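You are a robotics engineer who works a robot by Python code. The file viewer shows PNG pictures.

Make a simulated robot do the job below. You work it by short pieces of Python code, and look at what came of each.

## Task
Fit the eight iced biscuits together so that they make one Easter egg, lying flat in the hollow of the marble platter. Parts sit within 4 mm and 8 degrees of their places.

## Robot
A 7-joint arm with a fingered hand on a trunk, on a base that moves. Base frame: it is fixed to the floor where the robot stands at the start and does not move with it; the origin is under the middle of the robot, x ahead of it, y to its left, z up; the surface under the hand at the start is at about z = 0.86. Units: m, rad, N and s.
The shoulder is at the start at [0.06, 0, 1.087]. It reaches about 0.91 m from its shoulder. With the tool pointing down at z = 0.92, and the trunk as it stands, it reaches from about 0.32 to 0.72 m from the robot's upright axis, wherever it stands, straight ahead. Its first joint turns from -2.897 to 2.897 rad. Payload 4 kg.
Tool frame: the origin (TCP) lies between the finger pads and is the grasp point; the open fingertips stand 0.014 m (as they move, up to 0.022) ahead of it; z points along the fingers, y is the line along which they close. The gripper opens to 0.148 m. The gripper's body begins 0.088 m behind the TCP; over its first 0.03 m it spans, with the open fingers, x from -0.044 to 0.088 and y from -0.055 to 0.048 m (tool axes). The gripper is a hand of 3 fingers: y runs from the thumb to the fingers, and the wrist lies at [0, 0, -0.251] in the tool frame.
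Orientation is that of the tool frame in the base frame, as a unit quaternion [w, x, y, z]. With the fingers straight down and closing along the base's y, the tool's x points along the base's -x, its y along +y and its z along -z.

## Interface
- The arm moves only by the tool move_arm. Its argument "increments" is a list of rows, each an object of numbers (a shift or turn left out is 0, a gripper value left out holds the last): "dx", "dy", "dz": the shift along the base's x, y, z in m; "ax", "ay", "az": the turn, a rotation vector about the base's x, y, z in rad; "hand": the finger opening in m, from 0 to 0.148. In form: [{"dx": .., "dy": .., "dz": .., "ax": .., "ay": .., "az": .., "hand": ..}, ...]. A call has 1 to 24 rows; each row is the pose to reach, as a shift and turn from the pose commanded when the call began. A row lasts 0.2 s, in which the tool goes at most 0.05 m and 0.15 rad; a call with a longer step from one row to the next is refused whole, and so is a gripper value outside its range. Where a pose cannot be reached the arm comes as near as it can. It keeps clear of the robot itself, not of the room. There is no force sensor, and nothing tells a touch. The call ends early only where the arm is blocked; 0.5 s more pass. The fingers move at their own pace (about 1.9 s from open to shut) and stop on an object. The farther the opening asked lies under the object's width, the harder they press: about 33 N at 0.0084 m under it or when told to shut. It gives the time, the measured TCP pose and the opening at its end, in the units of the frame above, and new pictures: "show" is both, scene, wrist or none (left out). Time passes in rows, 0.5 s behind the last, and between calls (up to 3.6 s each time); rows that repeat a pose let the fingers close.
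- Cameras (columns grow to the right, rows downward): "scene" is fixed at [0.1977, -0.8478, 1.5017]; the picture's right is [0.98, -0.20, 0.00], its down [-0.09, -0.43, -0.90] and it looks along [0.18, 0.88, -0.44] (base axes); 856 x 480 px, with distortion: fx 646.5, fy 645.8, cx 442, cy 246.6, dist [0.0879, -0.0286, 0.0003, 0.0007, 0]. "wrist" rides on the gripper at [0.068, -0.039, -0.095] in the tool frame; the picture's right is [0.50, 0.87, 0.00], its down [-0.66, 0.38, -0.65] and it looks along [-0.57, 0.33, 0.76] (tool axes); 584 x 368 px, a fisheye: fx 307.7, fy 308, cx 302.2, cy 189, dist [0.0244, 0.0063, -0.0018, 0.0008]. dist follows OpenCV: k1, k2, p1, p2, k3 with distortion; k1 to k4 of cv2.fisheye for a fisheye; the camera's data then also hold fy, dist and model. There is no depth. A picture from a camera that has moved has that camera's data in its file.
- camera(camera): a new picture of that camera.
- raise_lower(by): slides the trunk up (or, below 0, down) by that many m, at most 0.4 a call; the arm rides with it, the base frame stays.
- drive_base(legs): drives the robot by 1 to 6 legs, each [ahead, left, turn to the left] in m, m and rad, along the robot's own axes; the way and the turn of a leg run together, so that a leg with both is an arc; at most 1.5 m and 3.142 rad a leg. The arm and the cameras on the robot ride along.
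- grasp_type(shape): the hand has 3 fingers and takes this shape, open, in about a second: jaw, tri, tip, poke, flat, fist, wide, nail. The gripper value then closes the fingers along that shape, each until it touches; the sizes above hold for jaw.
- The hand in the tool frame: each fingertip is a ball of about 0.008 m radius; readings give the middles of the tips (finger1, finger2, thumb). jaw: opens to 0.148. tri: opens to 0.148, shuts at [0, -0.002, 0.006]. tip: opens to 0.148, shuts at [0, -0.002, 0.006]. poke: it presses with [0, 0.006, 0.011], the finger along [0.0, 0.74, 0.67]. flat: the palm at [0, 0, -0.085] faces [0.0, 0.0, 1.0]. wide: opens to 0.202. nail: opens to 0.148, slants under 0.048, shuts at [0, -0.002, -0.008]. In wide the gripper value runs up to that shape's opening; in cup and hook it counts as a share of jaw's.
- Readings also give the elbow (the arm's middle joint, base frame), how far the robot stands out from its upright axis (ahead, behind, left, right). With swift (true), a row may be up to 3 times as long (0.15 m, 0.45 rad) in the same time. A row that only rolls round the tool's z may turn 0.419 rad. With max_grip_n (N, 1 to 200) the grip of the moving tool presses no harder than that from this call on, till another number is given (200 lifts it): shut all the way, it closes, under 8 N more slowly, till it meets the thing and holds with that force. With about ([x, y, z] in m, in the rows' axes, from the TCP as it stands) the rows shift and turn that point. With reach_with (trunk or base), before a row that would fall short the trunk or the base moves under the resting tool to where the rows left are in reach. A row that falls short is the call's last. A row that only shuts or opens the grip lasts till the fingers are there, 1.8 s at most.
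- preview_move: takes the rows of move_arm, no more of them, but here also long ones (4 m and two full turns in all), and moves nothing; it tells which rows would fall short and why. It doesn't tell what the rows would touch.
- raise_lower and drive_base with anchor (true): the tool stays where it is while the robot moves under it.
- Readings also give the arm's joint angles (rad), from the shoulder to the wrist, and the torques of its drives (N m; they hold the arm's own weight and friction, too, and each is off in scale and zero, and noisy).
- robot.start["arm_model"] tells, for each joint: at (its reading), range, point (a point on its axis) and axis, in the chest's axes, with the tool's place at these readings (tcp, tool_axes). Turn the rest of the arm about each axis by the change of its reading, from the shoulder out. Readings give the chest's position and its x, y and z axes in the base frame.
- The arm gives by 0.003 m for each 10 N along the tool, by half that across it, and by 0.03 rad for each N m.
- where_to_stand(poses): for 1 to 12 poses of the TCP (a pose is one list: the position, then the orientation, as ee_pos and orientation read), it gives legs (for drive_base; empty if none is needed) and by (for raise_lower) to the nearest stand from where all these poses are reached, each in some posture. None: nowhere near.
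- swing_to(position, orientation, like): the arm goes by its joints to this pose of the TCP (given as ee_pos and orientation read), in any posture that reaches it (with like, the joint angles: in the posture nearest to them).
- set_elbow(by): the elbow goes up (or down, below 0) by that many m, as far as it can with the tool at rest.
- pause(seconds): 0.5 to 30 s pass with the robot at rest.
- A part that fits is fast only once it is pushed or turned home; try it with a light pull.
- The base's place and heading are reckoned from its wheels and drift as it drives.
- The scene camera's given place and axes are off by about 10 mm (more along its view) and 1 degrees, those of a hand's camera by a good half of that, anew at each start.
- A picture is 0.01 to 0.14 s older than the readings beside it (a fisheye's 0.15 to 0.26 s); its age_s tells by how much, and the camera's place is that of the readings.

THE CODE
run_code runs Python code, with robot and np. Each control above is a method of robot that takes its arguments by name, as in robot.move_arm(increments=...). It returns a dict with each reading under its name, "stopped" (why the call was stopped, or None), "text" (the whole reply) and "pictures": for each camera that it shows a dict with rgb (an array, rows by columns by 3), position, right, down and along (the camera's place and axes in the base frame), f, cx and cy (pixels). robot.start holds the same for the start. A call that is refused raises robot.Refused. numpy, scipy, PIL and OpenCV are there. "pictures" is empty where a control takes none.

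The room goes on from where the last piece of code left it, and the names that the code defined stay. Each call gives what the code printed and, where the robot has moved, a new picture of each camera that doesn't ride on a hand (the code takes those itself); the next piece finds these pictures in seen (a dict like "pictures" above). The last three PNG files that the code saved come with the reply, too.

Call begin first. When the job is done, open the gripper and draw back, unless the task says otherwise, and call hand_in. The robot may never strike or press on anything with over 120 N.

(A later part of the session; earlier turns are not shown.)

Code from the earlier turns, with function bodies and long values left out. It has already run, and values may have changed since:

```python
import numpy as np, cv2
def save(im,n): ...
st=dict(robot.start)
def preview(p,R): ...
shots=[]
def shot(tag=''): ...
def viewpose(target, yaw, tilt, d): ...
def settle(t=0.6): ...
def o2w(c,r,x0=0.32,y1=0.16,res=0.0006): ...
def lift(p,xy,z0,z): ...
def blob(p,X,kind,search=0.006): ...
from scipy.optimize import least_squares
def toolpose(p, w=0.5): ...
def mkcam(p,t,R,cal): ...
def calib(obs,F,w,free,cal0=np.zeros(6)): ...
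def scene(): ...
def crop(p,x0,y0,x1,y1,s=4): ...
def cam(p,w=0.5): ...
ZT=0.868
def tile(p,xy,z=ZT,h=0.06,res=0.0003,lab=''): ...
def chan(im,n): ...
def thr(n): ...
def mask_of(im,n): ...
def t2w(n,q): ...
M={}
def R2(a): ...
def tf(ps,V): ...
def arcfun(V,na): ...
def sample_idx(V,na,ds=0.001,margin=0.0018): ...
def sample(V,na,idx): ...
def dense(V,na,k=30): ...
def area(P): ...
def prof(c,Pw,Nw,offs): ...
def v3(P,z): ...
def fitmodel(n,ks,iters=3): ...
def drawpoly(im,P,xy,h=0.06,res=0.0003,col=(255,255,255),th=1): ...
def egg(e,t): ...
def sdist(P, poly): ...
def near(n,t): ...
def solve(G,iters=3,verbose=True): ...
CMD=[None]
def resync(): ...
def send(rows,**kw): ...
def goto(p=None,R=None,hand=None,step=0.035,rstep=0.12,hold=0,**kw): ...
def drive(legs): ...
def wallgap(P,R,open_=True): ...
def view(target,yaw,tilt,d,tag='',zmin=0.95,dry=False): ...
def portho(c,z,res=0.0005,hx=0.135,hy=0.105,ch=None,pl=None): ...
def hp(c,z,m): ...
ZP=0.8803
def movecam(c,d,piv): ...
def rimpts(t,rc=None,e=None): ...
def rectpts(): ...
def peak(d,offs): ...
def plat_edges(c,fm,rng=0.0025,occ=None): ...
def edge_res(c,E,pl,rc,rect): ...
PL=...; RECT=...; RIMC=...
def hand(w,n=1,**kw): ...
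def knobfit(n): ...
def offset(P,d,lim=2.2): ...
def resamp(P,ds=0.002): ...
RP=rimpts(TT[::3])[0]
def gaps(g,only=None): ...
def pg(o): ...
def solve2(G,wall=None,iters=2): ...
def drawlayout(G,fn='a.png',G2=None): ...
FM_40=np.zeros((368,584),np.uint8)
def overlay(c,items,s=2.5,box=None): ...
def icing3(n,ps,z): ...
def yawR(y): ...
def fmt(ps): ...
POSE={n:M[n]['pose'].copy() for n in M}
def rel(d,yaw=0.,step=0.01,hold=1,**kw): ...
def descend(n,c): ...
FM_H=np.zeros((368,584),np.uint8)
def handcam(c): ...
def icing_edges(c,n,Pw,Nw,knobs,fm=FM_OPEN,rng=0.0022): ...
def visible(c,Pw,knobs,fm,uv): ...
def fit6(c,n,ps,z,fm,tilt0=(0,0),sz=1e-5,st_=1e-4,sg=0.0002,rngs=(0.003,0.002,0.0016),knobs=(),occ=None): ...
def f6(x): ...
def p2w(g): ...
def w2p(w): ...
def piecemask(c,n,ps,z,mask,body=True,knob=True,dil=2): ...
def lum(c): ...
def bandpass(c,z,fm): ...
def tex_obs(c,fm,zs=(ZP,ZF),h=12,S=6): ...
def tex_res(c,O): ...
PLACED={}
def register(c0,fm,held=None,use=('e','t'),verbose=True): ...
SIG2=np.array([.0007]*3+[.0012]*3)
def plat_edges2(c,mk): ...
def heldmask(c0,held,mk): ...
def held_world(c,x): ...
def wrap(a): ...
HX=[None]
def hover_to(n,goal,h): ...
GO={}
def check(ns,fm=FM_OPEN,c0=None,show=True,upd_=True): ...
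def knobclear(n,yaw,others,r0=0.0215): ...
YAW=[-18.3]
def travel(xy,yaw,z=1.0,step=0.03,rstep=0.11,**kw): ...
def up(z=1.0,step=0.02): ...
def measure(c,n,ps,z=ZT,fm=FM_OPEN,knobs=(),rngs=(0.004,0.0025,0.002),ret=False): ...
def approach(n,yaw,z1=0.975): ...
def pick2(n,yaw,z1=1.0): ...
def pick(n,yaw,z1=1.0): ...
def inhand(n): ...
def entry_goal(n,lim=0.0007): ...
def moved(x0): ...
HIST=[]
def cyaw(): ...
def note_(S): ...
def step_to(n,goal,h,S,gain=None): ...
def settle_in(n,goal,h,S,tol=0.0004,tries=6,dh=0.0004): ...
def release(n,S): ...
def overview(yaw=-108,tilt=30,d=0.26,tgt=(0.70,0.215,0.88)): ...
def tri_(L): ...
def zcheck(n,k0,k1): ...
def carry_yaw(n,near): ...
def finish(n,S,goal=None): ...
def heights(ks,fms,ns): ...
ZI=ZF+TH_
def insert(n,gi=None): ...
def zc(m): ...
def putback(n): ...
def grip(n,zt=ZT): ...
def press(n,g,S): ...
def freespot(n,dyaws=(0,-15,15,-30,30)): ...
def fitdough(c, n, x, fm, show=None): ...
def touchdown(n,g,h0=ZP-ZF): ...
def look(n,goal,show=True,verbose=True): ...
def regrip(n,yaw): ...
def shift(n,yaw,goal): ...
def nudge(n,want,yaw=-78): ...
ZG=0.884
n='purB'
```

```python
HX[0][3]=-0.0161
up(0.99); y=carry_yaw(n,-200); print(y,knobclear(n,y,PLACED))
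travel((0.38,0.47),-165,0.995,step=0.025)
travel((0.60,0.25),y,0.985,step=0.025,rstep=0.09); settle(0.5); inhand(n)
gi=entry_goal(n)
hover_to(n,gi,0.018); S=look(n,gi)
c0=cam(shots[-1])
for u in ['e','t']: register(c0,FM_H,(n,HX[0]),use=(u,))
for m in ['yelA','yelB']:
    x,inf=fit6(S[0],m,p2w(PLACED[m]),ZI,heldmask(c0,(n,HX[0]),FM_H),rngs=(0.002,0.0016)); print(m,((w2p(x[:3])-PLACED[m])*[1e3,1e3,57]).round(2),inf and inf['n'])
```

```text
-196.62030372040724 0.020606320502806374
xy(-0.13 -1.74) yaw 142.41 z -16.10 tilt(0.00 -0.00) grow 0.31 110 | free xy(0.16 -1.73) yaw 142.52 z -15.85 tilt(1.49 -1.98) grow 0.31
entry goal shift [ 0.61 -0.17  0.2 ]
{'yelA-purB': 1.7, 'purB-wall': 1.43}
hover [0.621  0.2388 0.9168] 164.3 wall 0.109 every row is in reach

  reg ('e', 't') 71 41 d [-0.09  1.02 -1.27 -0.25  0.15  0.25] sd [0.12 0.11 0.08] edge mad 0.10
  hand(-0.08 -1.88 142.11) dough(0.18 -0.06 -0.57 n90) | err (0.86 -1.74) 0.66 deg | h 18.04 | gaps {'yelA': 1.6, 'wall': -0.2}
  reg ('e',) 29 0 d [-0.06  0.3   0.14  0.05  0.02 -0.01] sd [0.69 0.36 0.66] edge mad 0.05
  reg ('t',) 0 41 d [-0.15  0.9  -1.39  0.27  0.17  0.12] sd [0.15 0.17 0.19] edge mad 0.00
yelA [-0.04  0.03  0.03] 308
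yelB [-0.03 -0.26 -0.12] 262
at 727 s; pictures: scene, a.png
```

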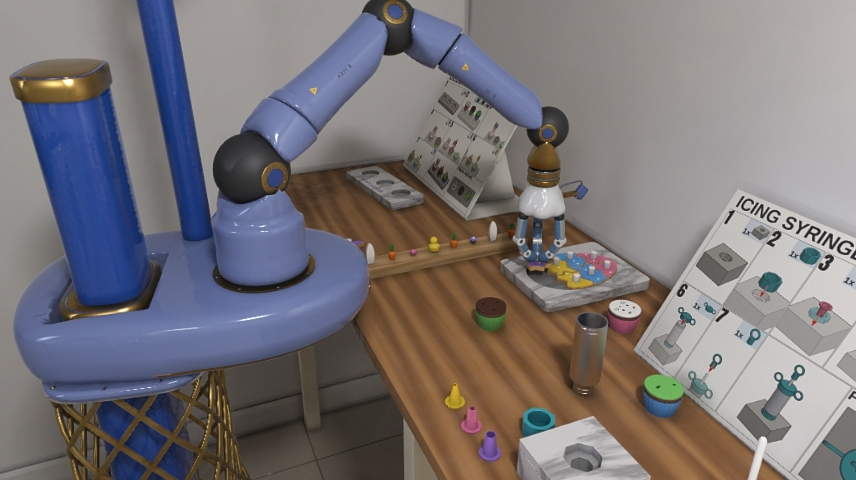

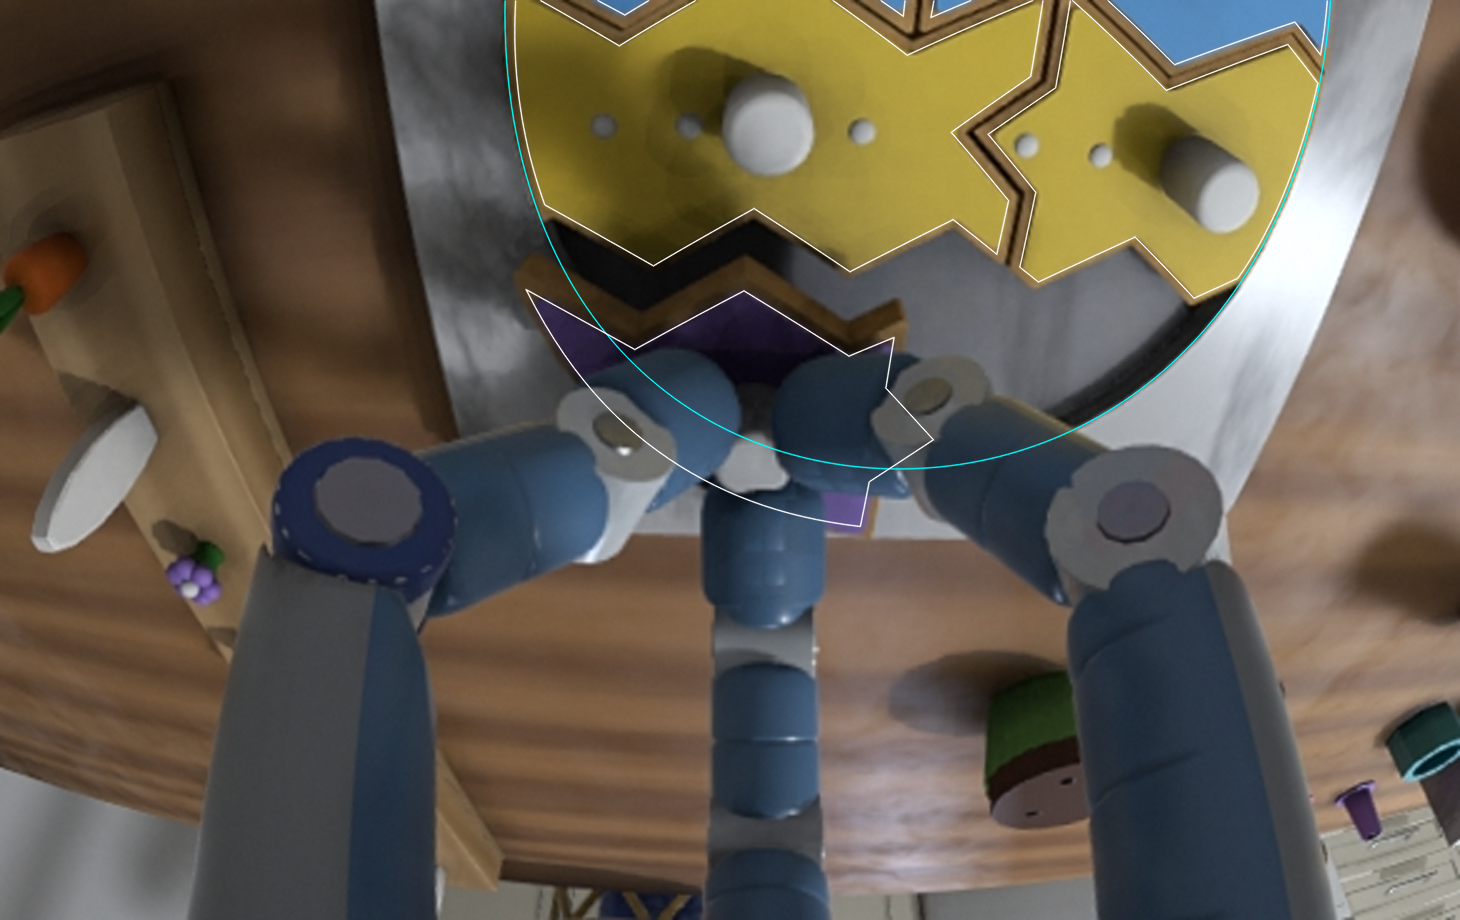

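```python
S,ok=insert(n,gi); print(ok)
```

```text
hand(-0.07 -1.90 142.07) dough(0.18 -0.03 -0.53 n90) | err (0.80 -1.92) 0.68 deg | h 17.82 | gaps {'yelA': 1.5, 'wall': -0.3}
cmd [ 0.8  -1.92 -4.32] 0.68  hand(-0.09 -2.05 141.86) dough(0.21 0.06 -0.56 n90) | err (-0.21 -1.23) 0.03 deg | h 12.90 | gaps {'yelA': 1.2, 'wall': 0.5}
cmd [-0.21 -1.23 -1.1 ] 0.03  hand(-0.07 -2.14 141.71) dough(0.02 0.08 -0.43 n88) | err (-0.12 0.11) 0.14 deg | h 12.47 | gaps {'yelA': 1.6, 'wall': 1.5}
cmd [-0.07  0.06 -1.88] 0.08  hand(-0.05 -2.12 141.74) dough(0.14 0.18 -0.31 n88) | err (0.10 0.95) 0.06 deg | h 10.36 | gaps {'yelA': 1.5, 'wall': 1.2}
cmd [0.04 0.41 0.17] 0.03  hand(-0.07 -2.08 141.79) dough(-0.01 0.05 -0.41 n89) | err (0.01 0.95) 0.06 deg | h 10.37 | gaps {'yelA': 1.4, 'wall': 1.3}
cmd [-0.02  0.18 -0.73] 0.01  hand(-0.01 -2.00 141.93) dough(0.15 0.10 -0.42 n71) | err (0.05 0.78) -0.11 deg | h 9.66 | gaps {'yelA': 1.5, 'wall': 1.3}
cmd [0.02 0.28 0.81] -0.04  hand(-0.03 -2.02 141.91) dough(-0.05 0.07 -0.33 n88) | err (-0.35 -0.33) -0.12 deg | h 10.35 | gaps {'yelA': 1.5, 'wall': 1.3}
cmd [-0.12 -0.11 -3.45] -0.04  hand(-0.04 -1.96 142.05)  | err (-0.44 -0.55) -0.42 deg | h 6.96 | gaps {'yelA': 1.3, 'wall': 0.9}
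cmd [-0.16 -0.12 -2.51] -0.14  hand(0.03 -2.00 141.90)  | err (0.42 -0.03) -0.25 deg | h 4.23 | gaps {'yelA': 2.1, 'wall': 1.1}
cmd [ 0.12  0.04 -2.18] -0.1  hand(0.04 -2.00 141.56)  | err (-1.10 0.22) 0.13 deg | h 4.43 | gaps {'yelA': 0.6, 'wall': 2.3}
True
at 738 s; pictures: scene, a.png
```

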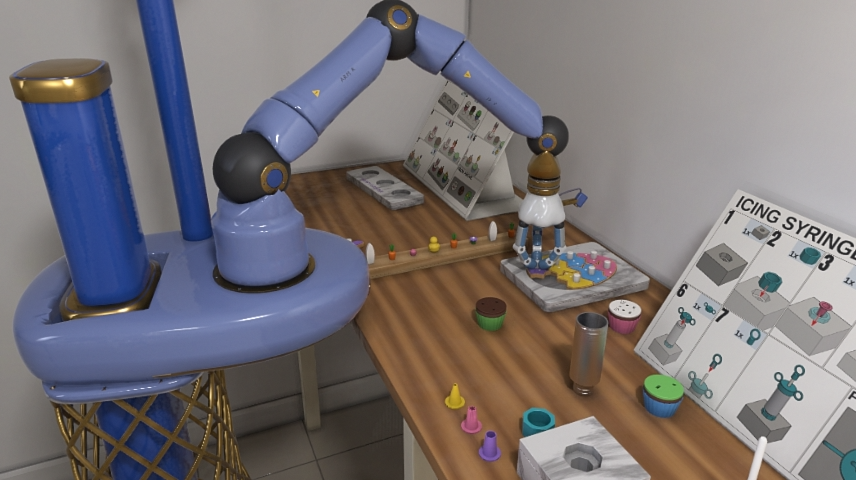

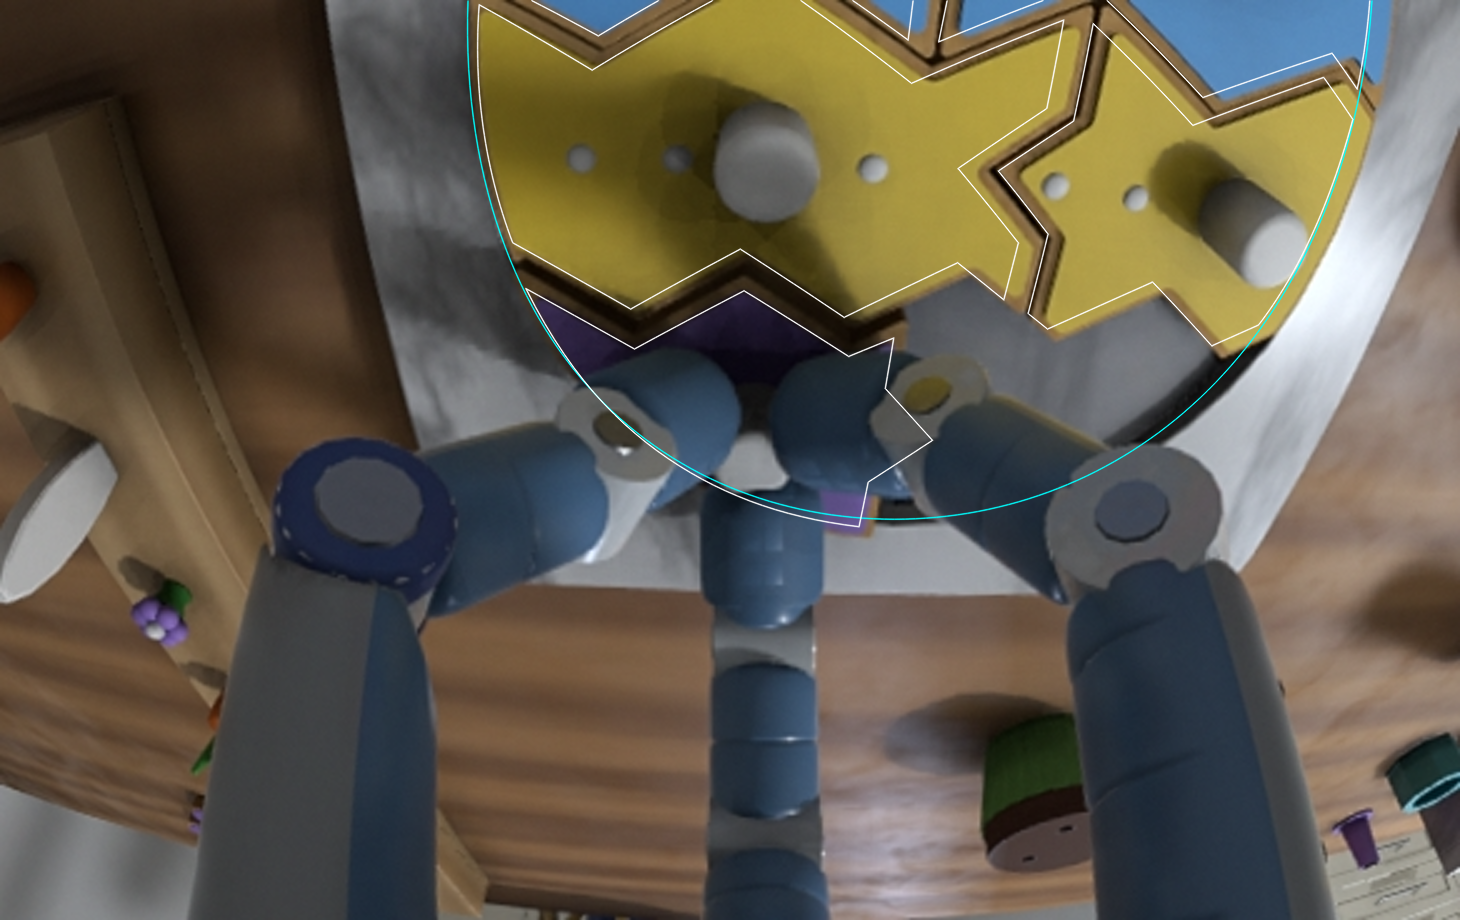

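```python
for k in range(-6,0):
    c0=cam(shots[k]); print(k, c0['t'].round(5), end=' '); c=register(c0,FM_H,(n,HX[0]),verbose=True)
c0=cam(shots[-1])
it=[(v3(tf(PL,RP),ZP),(0,255,255),'line')]+[(icing3(m,p2w(gg),ZI),(255,255,255),'line') for m,gg in PLACED.items()]
save(overlay(c0,it,2.5),'a.png')
print(CMD[0][0])
```

```text
-6 [0.62096 0.23783 0.90996]   reg ('e', 't') 73 39 d [-0.04 -0.19 -0.78 -0.23  0.44  0.77] sd [0.12 0.1  0.08] edge mad 0.14
-5 [0.62143 0.23661 0.90888]   reg ('e', 't') 70 39 d [-0.4   1.27 -0.42  0.13  0.67  0.56] sd [0.12 0.1  0.08] edge mad 0.11
-4 [0.62202 0.23902 0.90894]   reg ('e', 't') 70 38 d [-0.7  -0.04  0.22 -0.12  0.59  0.41] sd [0.12 0.1  0.08] edge mad 0.12
-3 [0.6217  0.238   0.90658]   reg ('e', 't') 66 39 d [-0.28  1.24 -0.81 -0.39  0.77 -0.09] sd [0.12 0.1  0.08] edge mad 0.13
-2 [0.62157 0.23727 0.90271]   reg ('e', 't') 61 35 d [-0.93  1.39  0.33 -0.12  2.44  0.75] sd [0.14 0.11 0.08] edge mad 0.15
-1 [0.62103 0.23845 0.90253]   reg ('e', 't') 30 8 d [ 1.11 -0.05  0.71 -0.44 -0.35 -0.11] sd [0.38 0.16 0.28] edge mad 0.05
[0.62139479 0.23642411 0.9016151 ]
at 738 s; pictures: a.png
```

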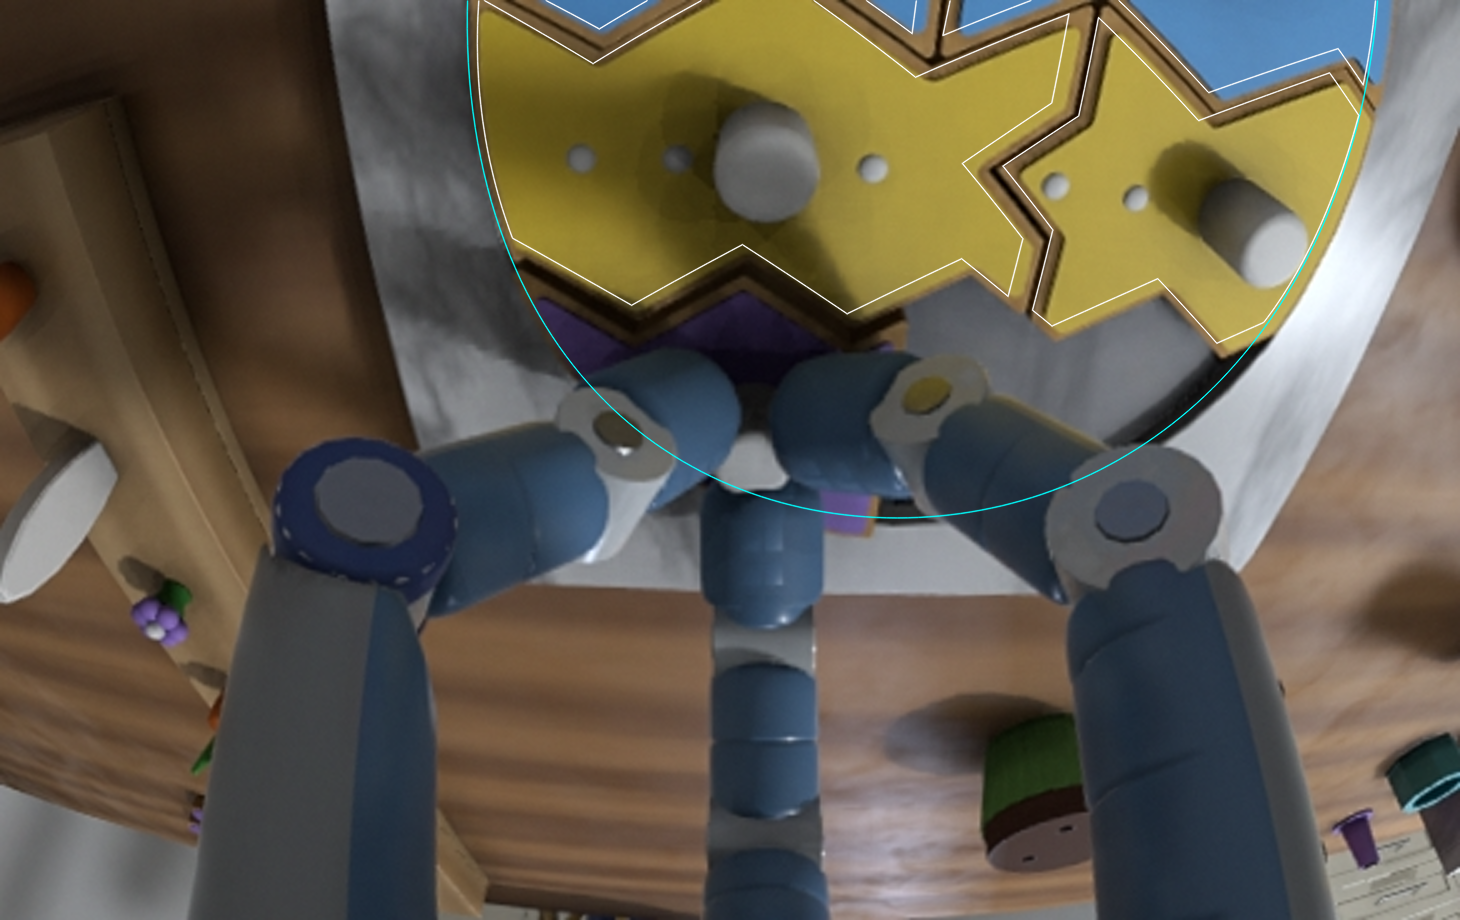

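```python
def register1(c0,fm,held=None,use=('e','t'),verbose=True,d0=None,its=2):
    d=np.zeros(6) if d0 is None else np.array(d0,float); c=movecam(c0,d,c0['t'])
    for it in range(its):
        mk=fm.copy()
        if held is not None: mk=heldmask(c0,held,mk)
        for n,g in PLACED.items(): mk=piecemask(c,n,p2w(g),ZI,mk,dil=1)
        E=plat_edges2(c,mk) if 'e' in use else []; O=tex_obs(c,mk) if 't' in use else []
        f=lambda d: np.r_[edge_res(movecam(c0,d,c0['t']),E,PL,RIMC,RECT)/0.0004,tex_res(movecam(c0,d,c0['t']),O)/1.3,d/SIG2]
        s=least_squares(f,d,loss='soft_l1',f_scale=1.0,x_scale=0.001); d=s.x; c=movecam(c0,d,c0['t'])
    sd=np.sqrt(np.diag(np.linalg.inv(s.jac.T@s.jac)))
    if verbose: print('  reg',use,len(E),len(O),'d',(d*1000).round(2),'sd',(sd[:3]*1000).round(2),'edge mad %.2f'%(np.median(abs(s.fun[:len(E)]))*0.4 if E else 0))
    c['E']=E; c['O']=O; c['mk']=mk; c['d']=d
    return c
c0=cam(shots[-1])
for d0 in [[0,0,-1.5],[0,0,-2.5],[-1,0,-2],[1,0,-2],[0,1,-2],[0,-1,-2]]:
    c=register1(c0,FM_H,(n,HX[0]),d0=np.r_[d0,0,0,0]*1e-3,its=3); w,z=held_world(c,HX[0]); print(((p2w(gi)[:2]-w[:2])*1e3).round(2),(z-ZI)*1e3)
it=[(v3(tf(PL,RP),ZP),(0,255,255),'line')]+[(icing3(m,p2w(gg),ZI),(255,255,255),'line') for m,gg in PLACED.items()]+[(v3(tf(w,resamp(dense(M[n]['V'],M[n]['na']))),z),(255,255,255),'line')]
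save(overlay(c,it,2.5),'a.png')
```

```text
reg ('e', 't') 60 34 d [-0.    1.15 -1.86 -0.04  2.01  0.69] sd [0.14 0.1  0.08] edge mad 0.10
[ 0.05 -0.98] 1.8596416568604779
  reg ('e', 't') 60 34 d [-0.    1.15 -1.86 -0.04  2.    0.69] sd [0.14 0.1  0.08] edge mad 0.10
[ 0.05 -0.98] 1.8597882813650157
  reg ('e', 't') 60 34 d [-0.01  1.15 -1.86 -0.05  2.01  0.69] sd [0.14 0.1  0.08] edge mad 0.10
[ 0.05 -0.98] 1.8589498173575691
  reg ('e', 't') 60 34 d [-0.01  1.15 -1.86 -0.04  2.01  0.69] sd [0.14 0.1  0.08] edge mad 0.10
[ 0.05 -0.98] 1.8588321471657565
  reg ('e', 't') 60 34 d [-0.    1.15 -1.86 -0.04  2.    0.69] sd [0.14 0.1  0.08] edge mad 0.10
[ 0.05 -0.98] 1.859669704922129
  reg ('e', 't') 60 34 d [-0.    1.15 -1.86 -0.04  2.01  0.69] sd [0.14 0.1  0.08] edge mad 0.10
[ 0.05 -0.98] 1.8597117315076739
at 738 s; pictures: a.png
```

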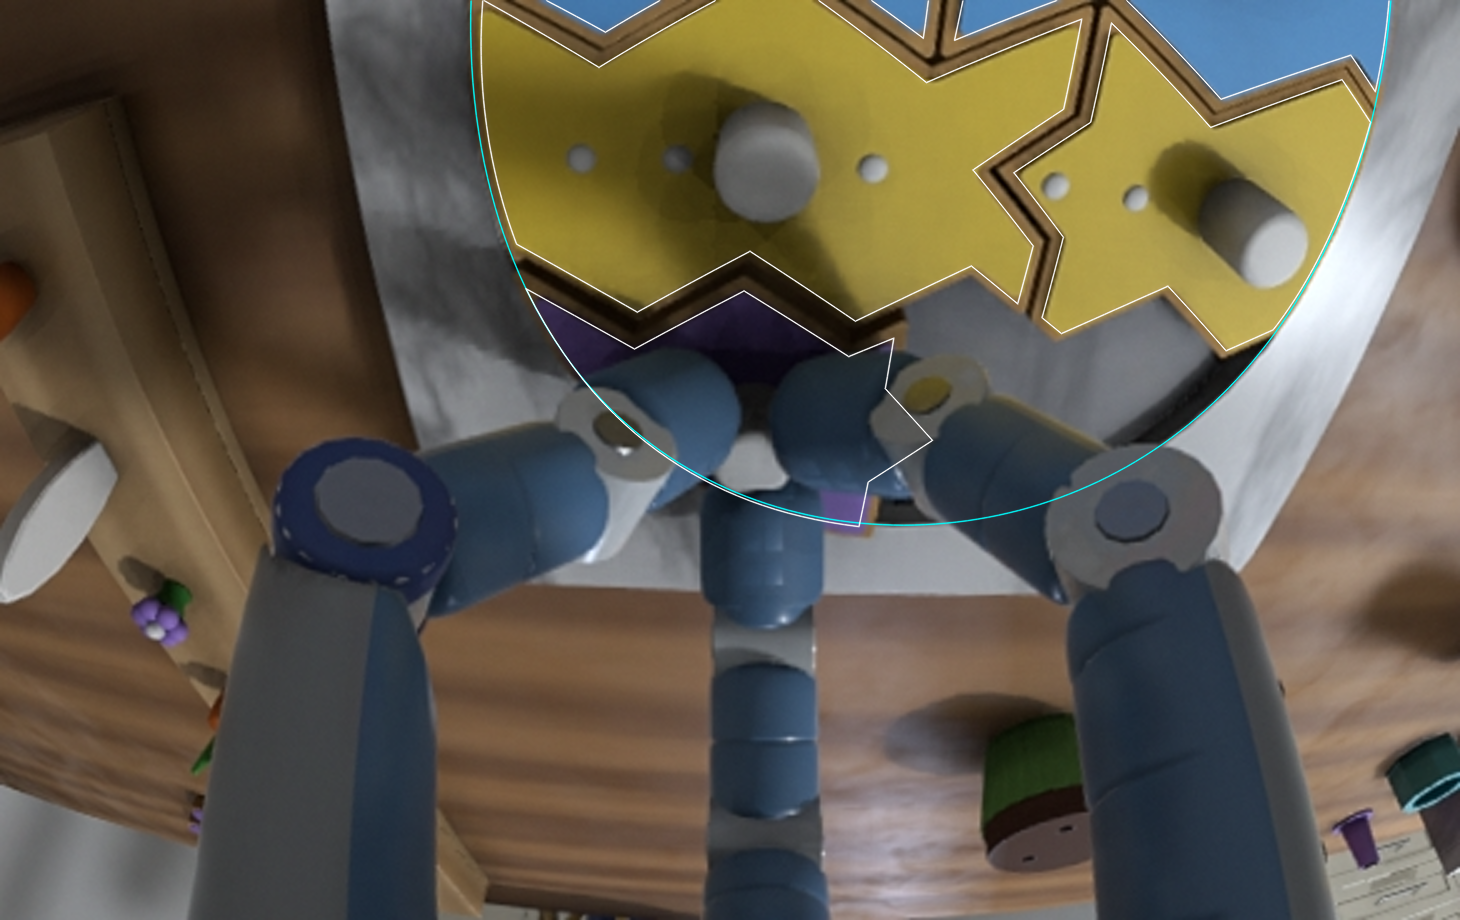

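```python
def register(c0,fm,held=None,use=('e','t'),verbose=True):
    best=None
    for d0 in [[0,0,0],[0,0,-2],[0,0,2]]:
        c=register1(c0,fm,held,use,verbose=False,d0=np.r_[d0,0,0,0]*1e-3,its=3); sc=len(c['E'])+2*len(c['O'])
        if best is None or sc>best[0]: best=(sc,c)
    c=best[1]
    if verbose: print('  reg',len(c['E']),len(c['O']),(c['d']*1e3).round(2))
    return c
ims=[]
for k in [-9,-4,-1]:
    im=shots[k]['rgb'][90:230,200:390]; im=(np.clip((im/255.)**0.6,0,1)*255).astype(np.uint8)
    ims.append(cv2.resize(im,None,fx=4,fy=4,interpolation=cv2.INTER_CUBIC))
save(np.vstack([np.hstack(ims[:2]),np.hstack([ims[2],ims[2]*0])]),'a.png')
```

```text
at 738 s; pictures: a.png
```

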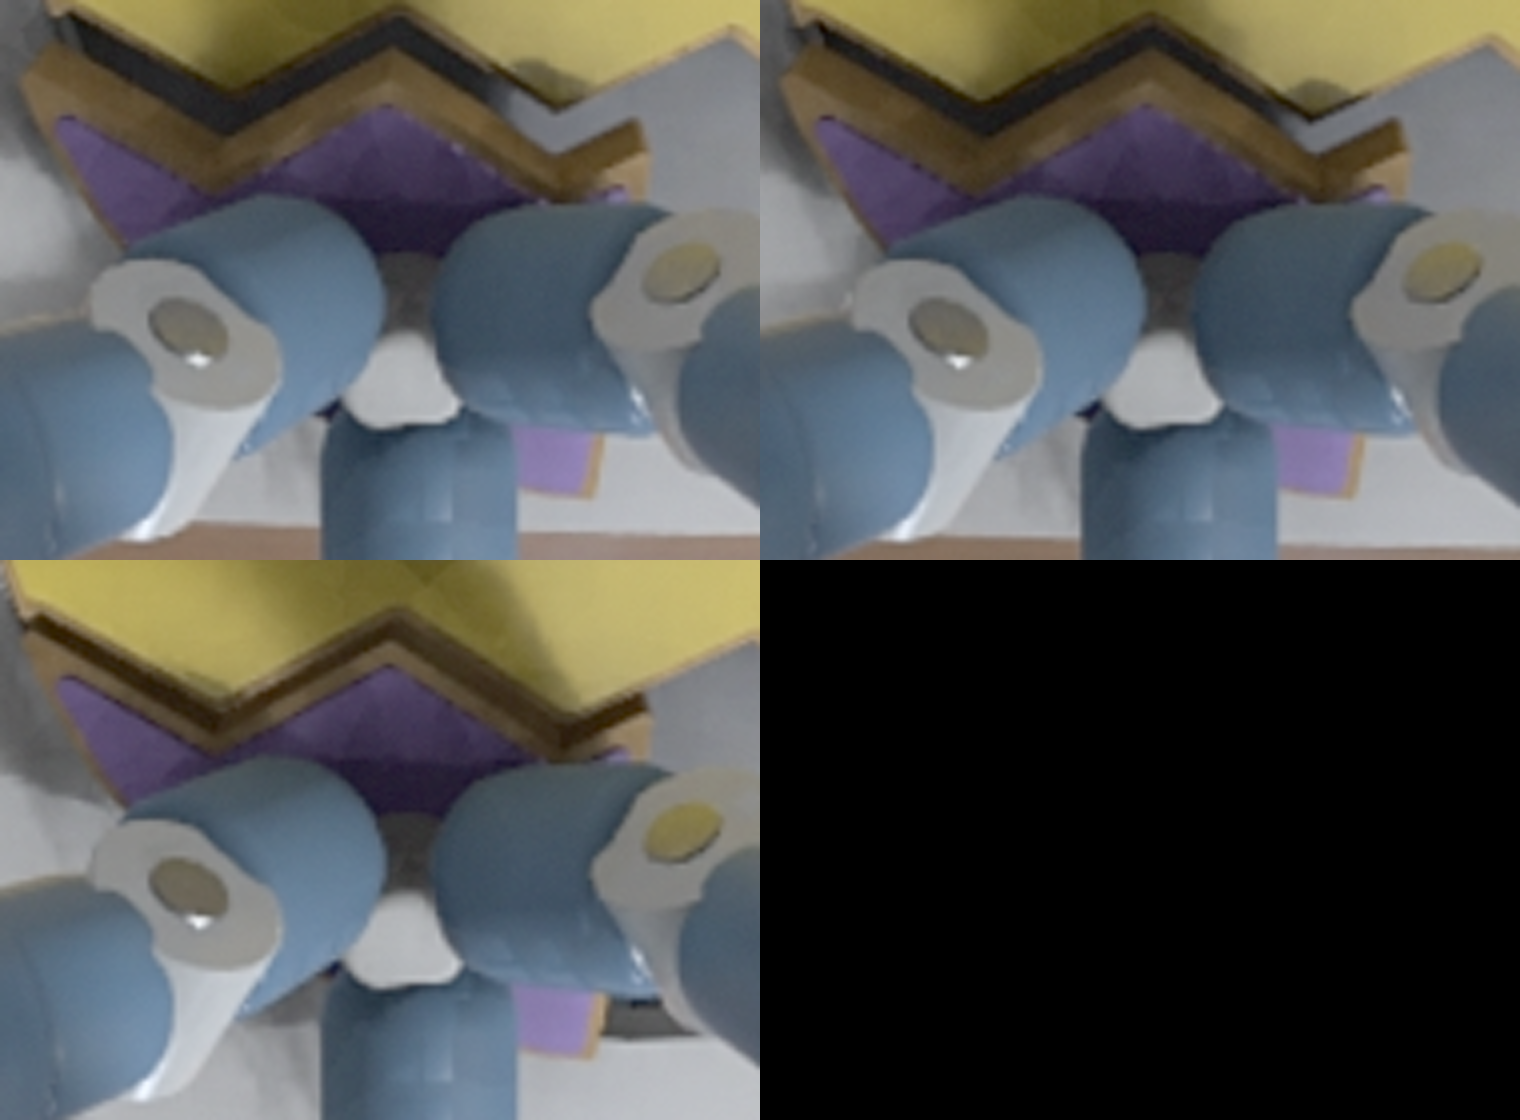

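```python
HIST.clear()
S=look(n,gi)
print(((S[1]-GO[n])[:2]*1e3).round(2))
goal=GO[n]+np.array([0.0004,0.0003,0])
S=finish(n,S,goal)
print(((S[1]-GO[n])[:2]*1e3).round(2))
```

```text
reg 60 35 [-0.11  1.18 -1.82 -0.13  1.97  0.67]
  hand(0.03 -2.01 141.49)  | err (0.09 -1.00) 0.16 deg | h 1.90 | gaps {'yelA': 1.6, 'wall': 0.6}
[0.73 0.82]
{'yelA-purB': 2.14, 'purB-wall': 1.01}
cmd [-0.21 -0.58 -0.5 ] -0.04  hand(0.03 -1.66 143.40)  | err (-0.04 0.61) -1.96 deg | h 1.59 | gaps {'yelA': 1.8, 'wall': 0.5}
cmd [-0.02  0.35 -1.01] -1.12  hand(0.10 -1.63 143.53)  | err (0.41 1.26) -0.74 deg | h 0.71 | gaps {'yelA': 2.1, 'wall': 0.8}
cmd [0.18 0.55 0.31] -0.32  hand(0.04 -1.62 143.51)  | err (0.09 0.23) -0.74 deg | h 1.37 | gaps {'yelA': 2.1, 'wall': 0.8}
cmd [ 0.03  0.08 -0.97] -0.27  hand(0.22 -1.58 142.19)  | err (0.04 0.03) 1.12 deg | h 1.04 | gaps {'yelA': 1.7, 'wall': 0.6}
cmd [0.01 0.01 0.49] 0.37  hand(0.21 -1.60 142.19)  | err (0.05 -0.01) 1.11 deg | h 1.03 | gaps {'yelA': 1.7, 'wall': 0.6}
cmd [ 0.01 -0.01 -0.64] 0.12  hand(0.38 -1.65 142.74)  | err (0.10 -0.13) 0.05 deg | h -0.15 | gaps {'yelA': 2.2, 'wall': 0.9}
[0.33 0.45]
at 745 s; pictures: scene, a.png
```

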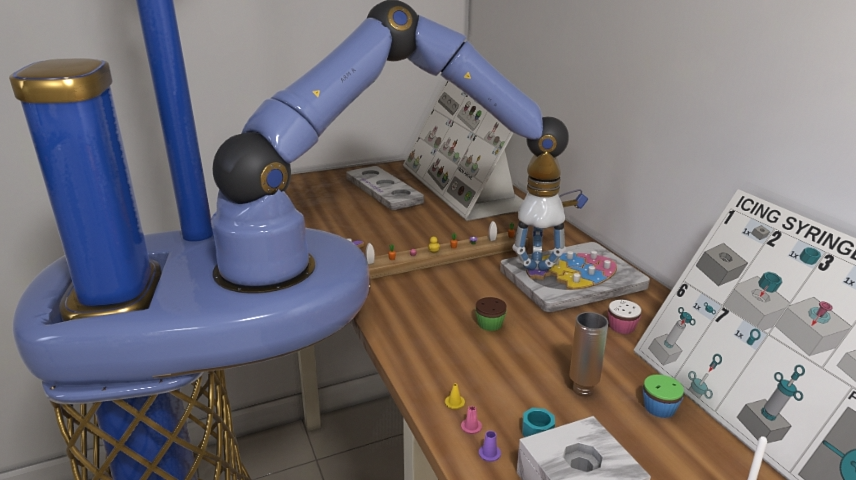

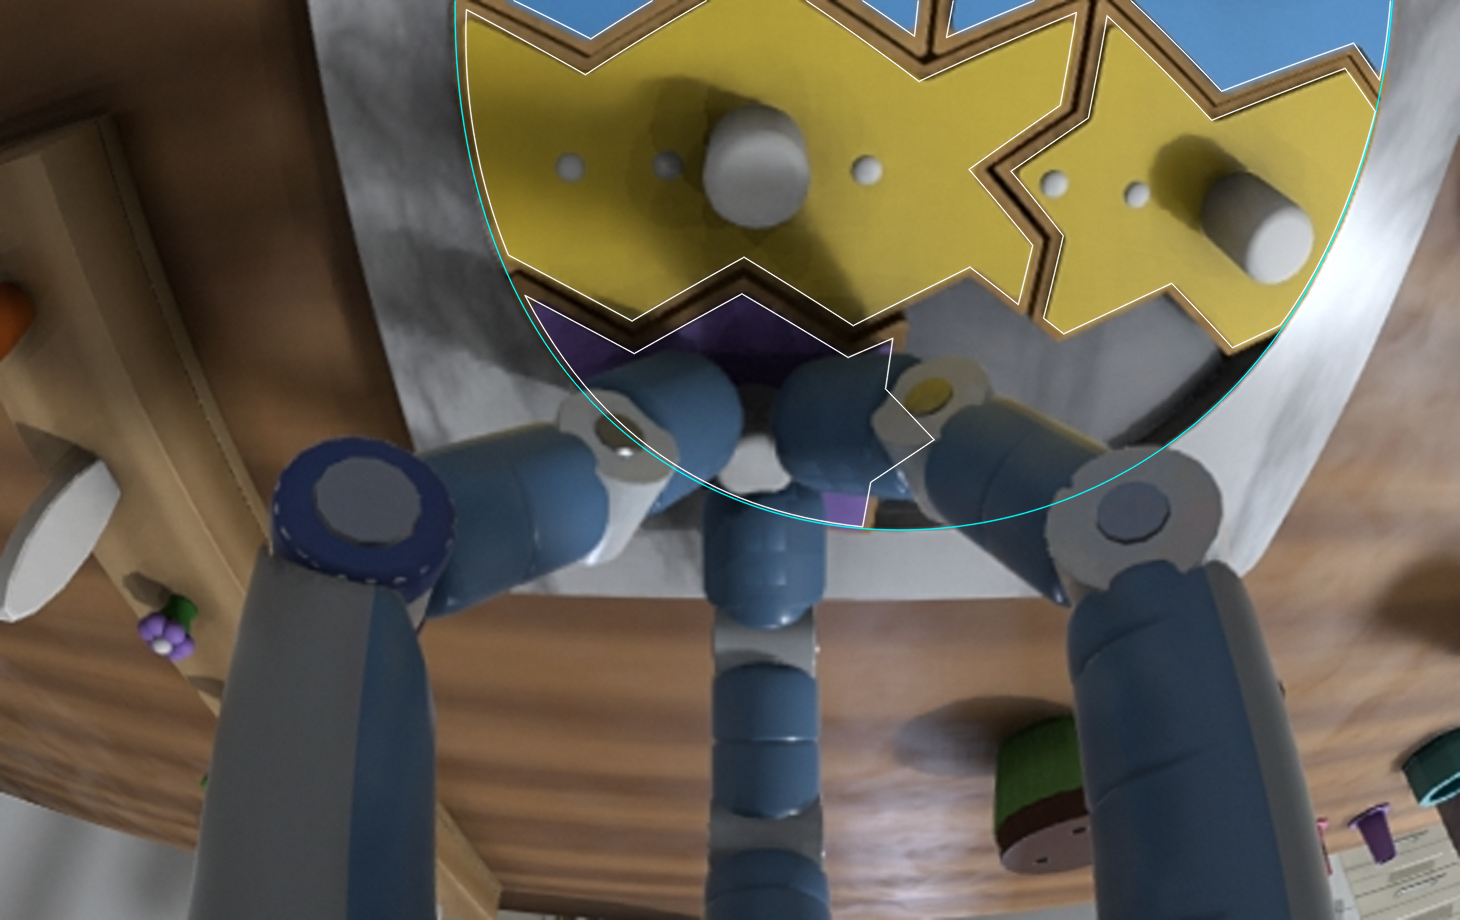

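```python
r=release(n,S)
up(0.97)
YAW[0]=-196.6
c=overview(tgt=(0.66,0.21,0.88))
```

```text
few edges pinkB
few edges pinkA
   bluA off goal (0.71 0.05) 1.35 deg n 35 mad 0.05 grow 0.03
few edges bluB
   yelA off goal (1.56 0.01) 0.03 deg n 270 mad 0.13 grow 0.25
   yelB off goal (2.11 -0.10) 0.31 deg n 245 mad 0.07 grow 0.25
   purB off goal (0.79 0.65) -0.06 deg n 219 mad 0.07 grow 0.17
{'pinkB-wall': 0.76, 'pinkB-pinkA': 0.62, 'pinkB-bluA': 0.26, 'pinkA-wall': 1.22, 'pinkA-bluA': -0.03, 'pinkA-bluB': 0.45, 'bluA-wall': 0.38, 'bluA-bluB': 0.44, 'bluA-yelA': 0.53, 'bluA-yelB': 0.46, 'bluB-wall': 1.08, 'bluB-yelA': 0.28, 'yelA-wall': 1.01, 'yelA-yelB': 1.43, 'yelA-purB': 1.76, 'yelB-wall': 0.58, 'purB-wall': 0.86}
   pinkB off goal (0.28 -0.17) 0.15 deg n 241 mad 0.08 grow -0.08
   pinkA off goal (-0.00 -0.58) -0.47 deg n 250 mad 0.15 grow -0.11
   bluA off goal (1.34 0.18) 0.02 deg n 347 mad 0.12 grow 0.23
   bluB off goal (0.66 -0.49) 0.02 deg n 270 mad 0.08 grow 0.25
   yelA off goal (1.52 0.17) 0.11 deg n 395 mad 0.15 grow 0.08
   yelB off goal (2.15 0.22) 0.53 deg n 250 mad 0.11 grow 0.11
   purB off goal (0.94 0.76) -0.28 deg n 281 mad 0.06 grow 0.09
{'pinkB-wall': 0.75, 'pinkB-pinkA': 0.7, 'pinkB-bluA': 0.27, 'pinkA-wall': 1.16, 'pinkA-bluA': -0.03, 'pinkA-bluB': 0.46, 'bluA-wall': 0.34, 'bluA-bluB': 0.43, 'bluA-yelA': 0.45, 'bluA-yelB': 0.35, 'bluB-wall': 1.13, 'bluB-yelA': 0.25, 'yelA-wall': 0.84, 'yelA-yelB': 1.41, 'yelA-purB': 1.67, 'yelB-wall': 0.97, 'purB-wall': 0.92}
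at 759 s; pictures: scene, a.png, b.png
```

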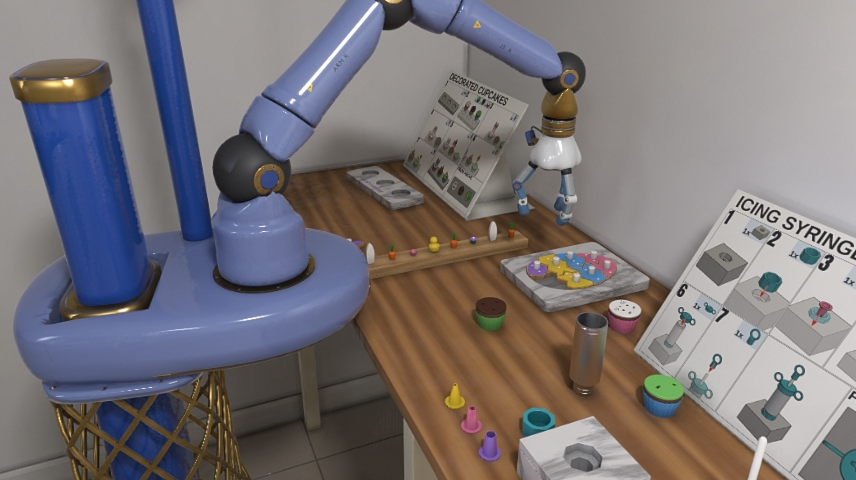

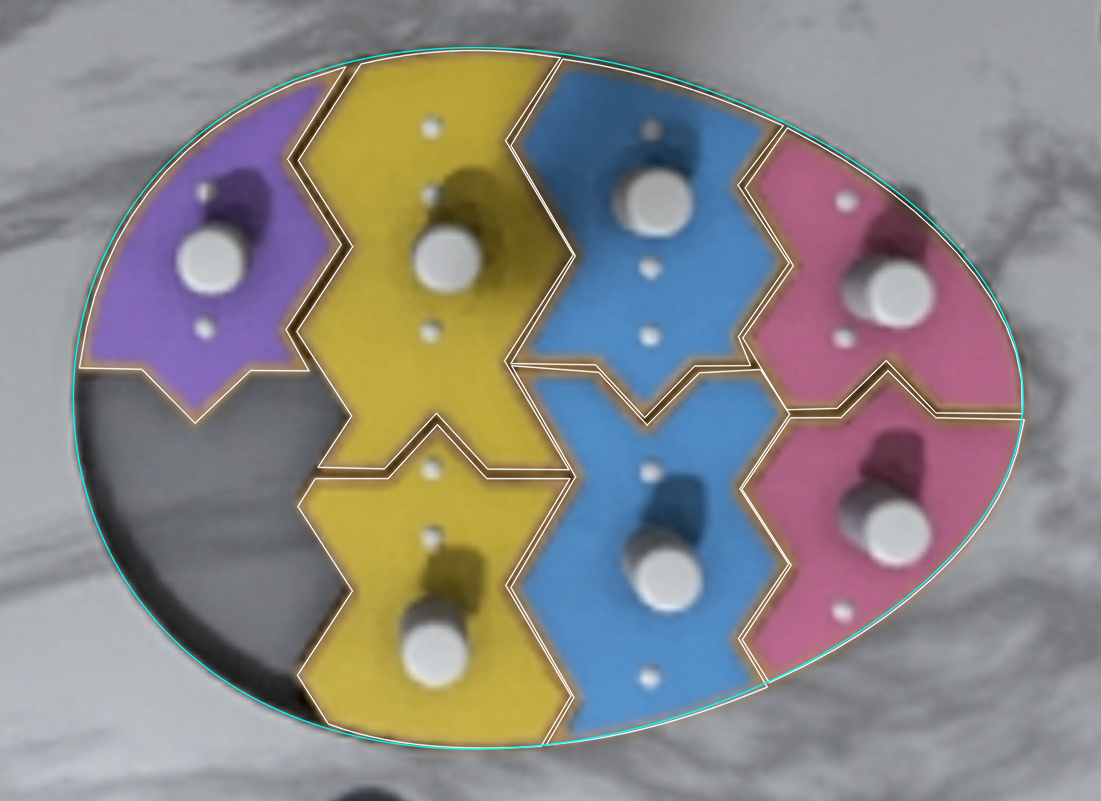

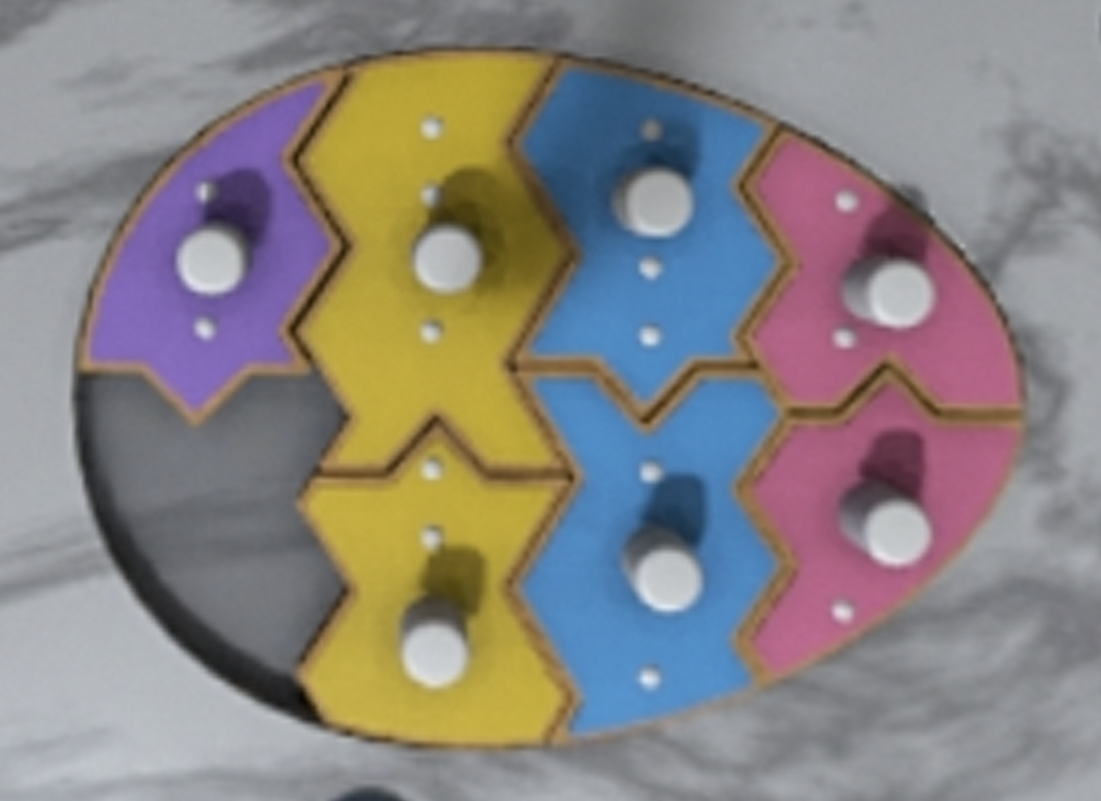

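```python
n='purA'
print(POSE[n], YAW, CMD[0][0])
gi=entry_goal(n)
others=list(PLACED)
print([(y,round(knobclear(n,y,others)*1e3,1)) for y in range(-230,50,10)])
for P,y in [((0.45,0.36,1.05),-125),((0.268,0.442,1.05),-146),((0.268,0.442,0.912),-146),((0.268,0.442,0.884),-146)]:
    print(preview(np.array(P),yawR(y))[:200])
```

```text
[0.26716137 0.44167951 0.        ] [np.float64(-108.0)] [0.64 0.24 1.01]
entry goal shift [0.61 0.16 0.06]
{'yelA-purA': 1.99, 'yelB-purA': 2.39, 'purB-purA': 1.81, 'purA-wall': 1.6}
[(-230, np.float64(20.4)), (-220, np.float64(15.8)), (-210, np.float64(13.9)), (-200, np.float64(12.5)), (-190, np.float64(7.3)), (-180, np.float64(2.8)), (-170, np.float64(-0.2)), (-160, np.float64(-0.6)), (-150, np.float64(1.5)), (-140, np.float64(5.7)), (-130, np.float64(10.9)), (-120, np.float64(16.3)), (-110, np.float64(20.4)), (-100, np.float64(15.8)), (-90, np.float64(13.9)), (-80, np.float64(12.5)), (-70, np.float64(7.3)), (-60, np.float64(2.8)), (-50, np.float64(-0.2)), (-40, np.float64(-0.6)), (-30, np.float64(1.5)), (-20, np.float64(5.7)), (-10, np.float64(10.9)), (0, np.float64(16.3)), (10, np.float64(20.4)), (20, np.float64(15.8)), (30, np.float64(13.9)), (40, np.float64(12.5))]
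every row is in reach
fingertips at the last pose, as now bent (base frame): [[0.471, 0.369, 1.047], [0.449, 0.337, 1.047], [0.425, 0.377, 1.046]]
every row is in reach
fingertips at the last pose, as now bent (base frame): [[0.291, 0.443, 1.047], [0.259, 0.422, 1.047], [0.251, 0.467, 1.046]]
every row is in reach
fingertips at the last pose, as now bent (base frame): [[0.291, 0.443, 0.909], [0.259, 0.422, 0.909], [0.251, 0.467, 0.908]]
every row is in reach
fingertips at the last pose, as now bent (base frame): [[0.291, 0.443, 0.881], [0.259, 0.422, 0.881], [0.251, 0.467, 0.88]]
at 759 s; pictures: scene
```

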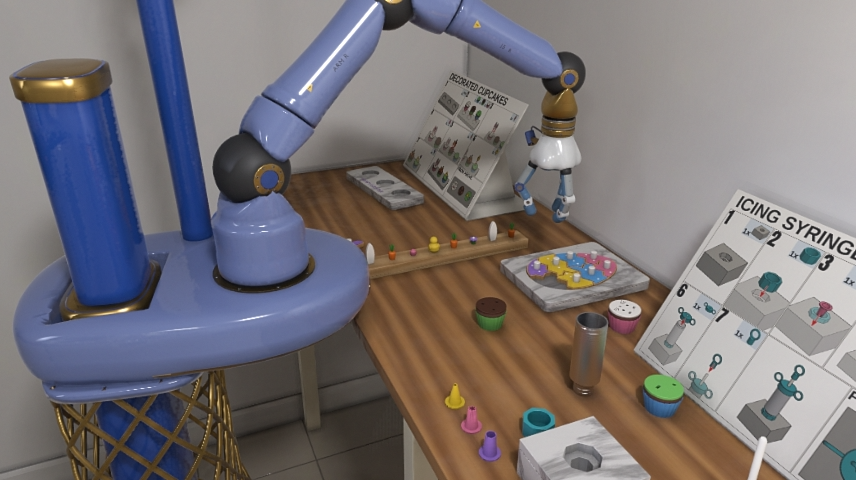

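```python
travel((0.48,0.36),-125,1.02,hand=0.04)
travel(POSE[n][:2],-146,1.0,hand=0.04)
settle(0.6); s=shot('over purA'); c=cam(s)
save(overlay(c,[(icing3(n,POSE[n],ZT),(255,255,255),'line')],2.2),'a.png')
print(st['elbow'] if 'elbow' in st else st.keys())
```

```text
[0.1263, 0.2433, 1.4774]
at 764 s; pictures: scene, a.png
```

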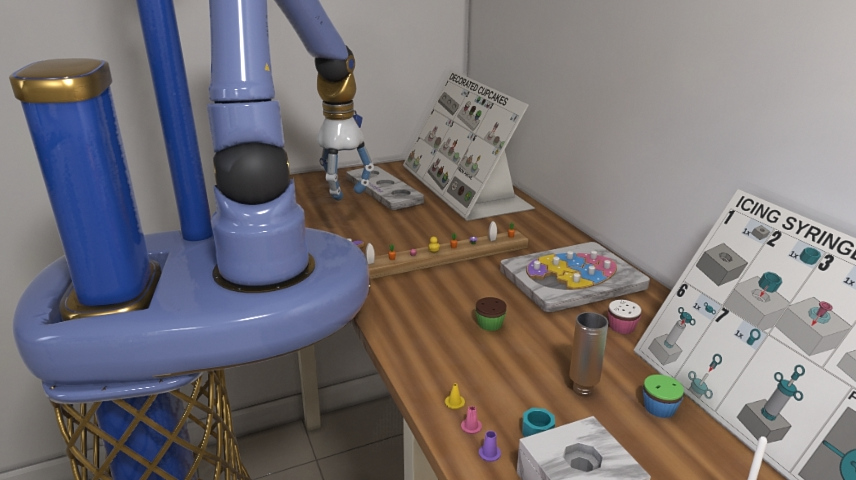

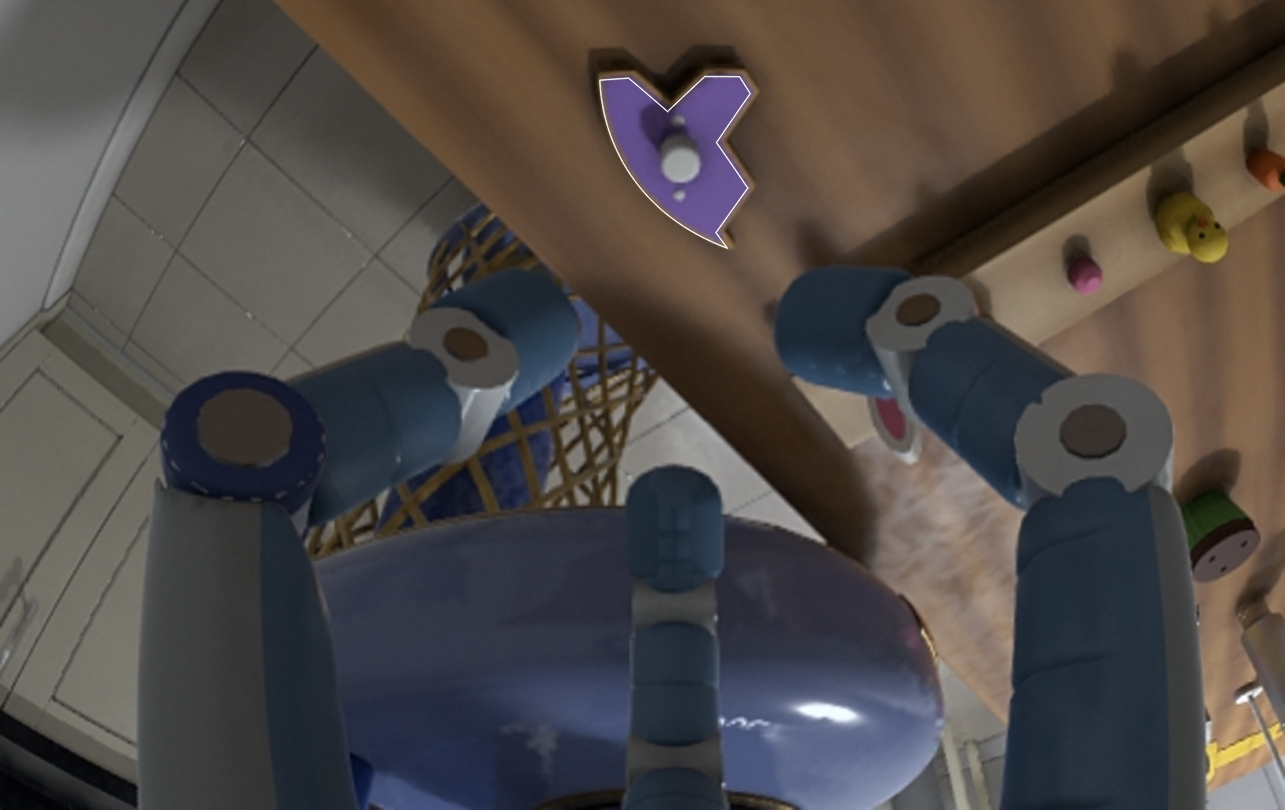

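```python
c=approach(n,-146,1.0); c=descend(n,c); d=POSE[n][:2]-c['t'][:2]
if np.linalg.norm(d)>0.0013 or abs(c['t'][2]-ZG)>0.0009:
    rel([d[0]*0.7,d[1]*0.7,(ZG-c['t'][2])*0.7]); settle(0.5); c=cam(shot(n+' down')); POSE[n]=measure(c,n,POSE[n],fm=FM_40); print('again',((POSE[n][:2]-c['t'][:2])*1e3).round(1),c['t'][2].round(4))
save(overlay(c,[(icing3(n,POSE[n],ZT),(255,255,255),'line')],2.2),'b.png')
```

```text
purA (0.2679 0.4419 0.1°) 226 0.06 tool [0.2664 0.4425 0.9137] cmd [0.2672 0.4417 0.912 ] tilt [ 0.3  -0.01]
low (0.2672 0.4417 0.1°) 175 0.07 off mm [-0.8 -1. ] tool [0.268  0.4426 0.8966] cmd [0.2687 0.441  0.8953]
down (0.2679 0.4417 -0.2°) 137 0.07 off mm [0.7 0. ] tool [0.2672 0.4417 0.8838] cmd [0.2679 0.4401 0.8827] tilt [ 5.6 -1.2]
at 769 s; pictures: scene, a.png, b.png
```

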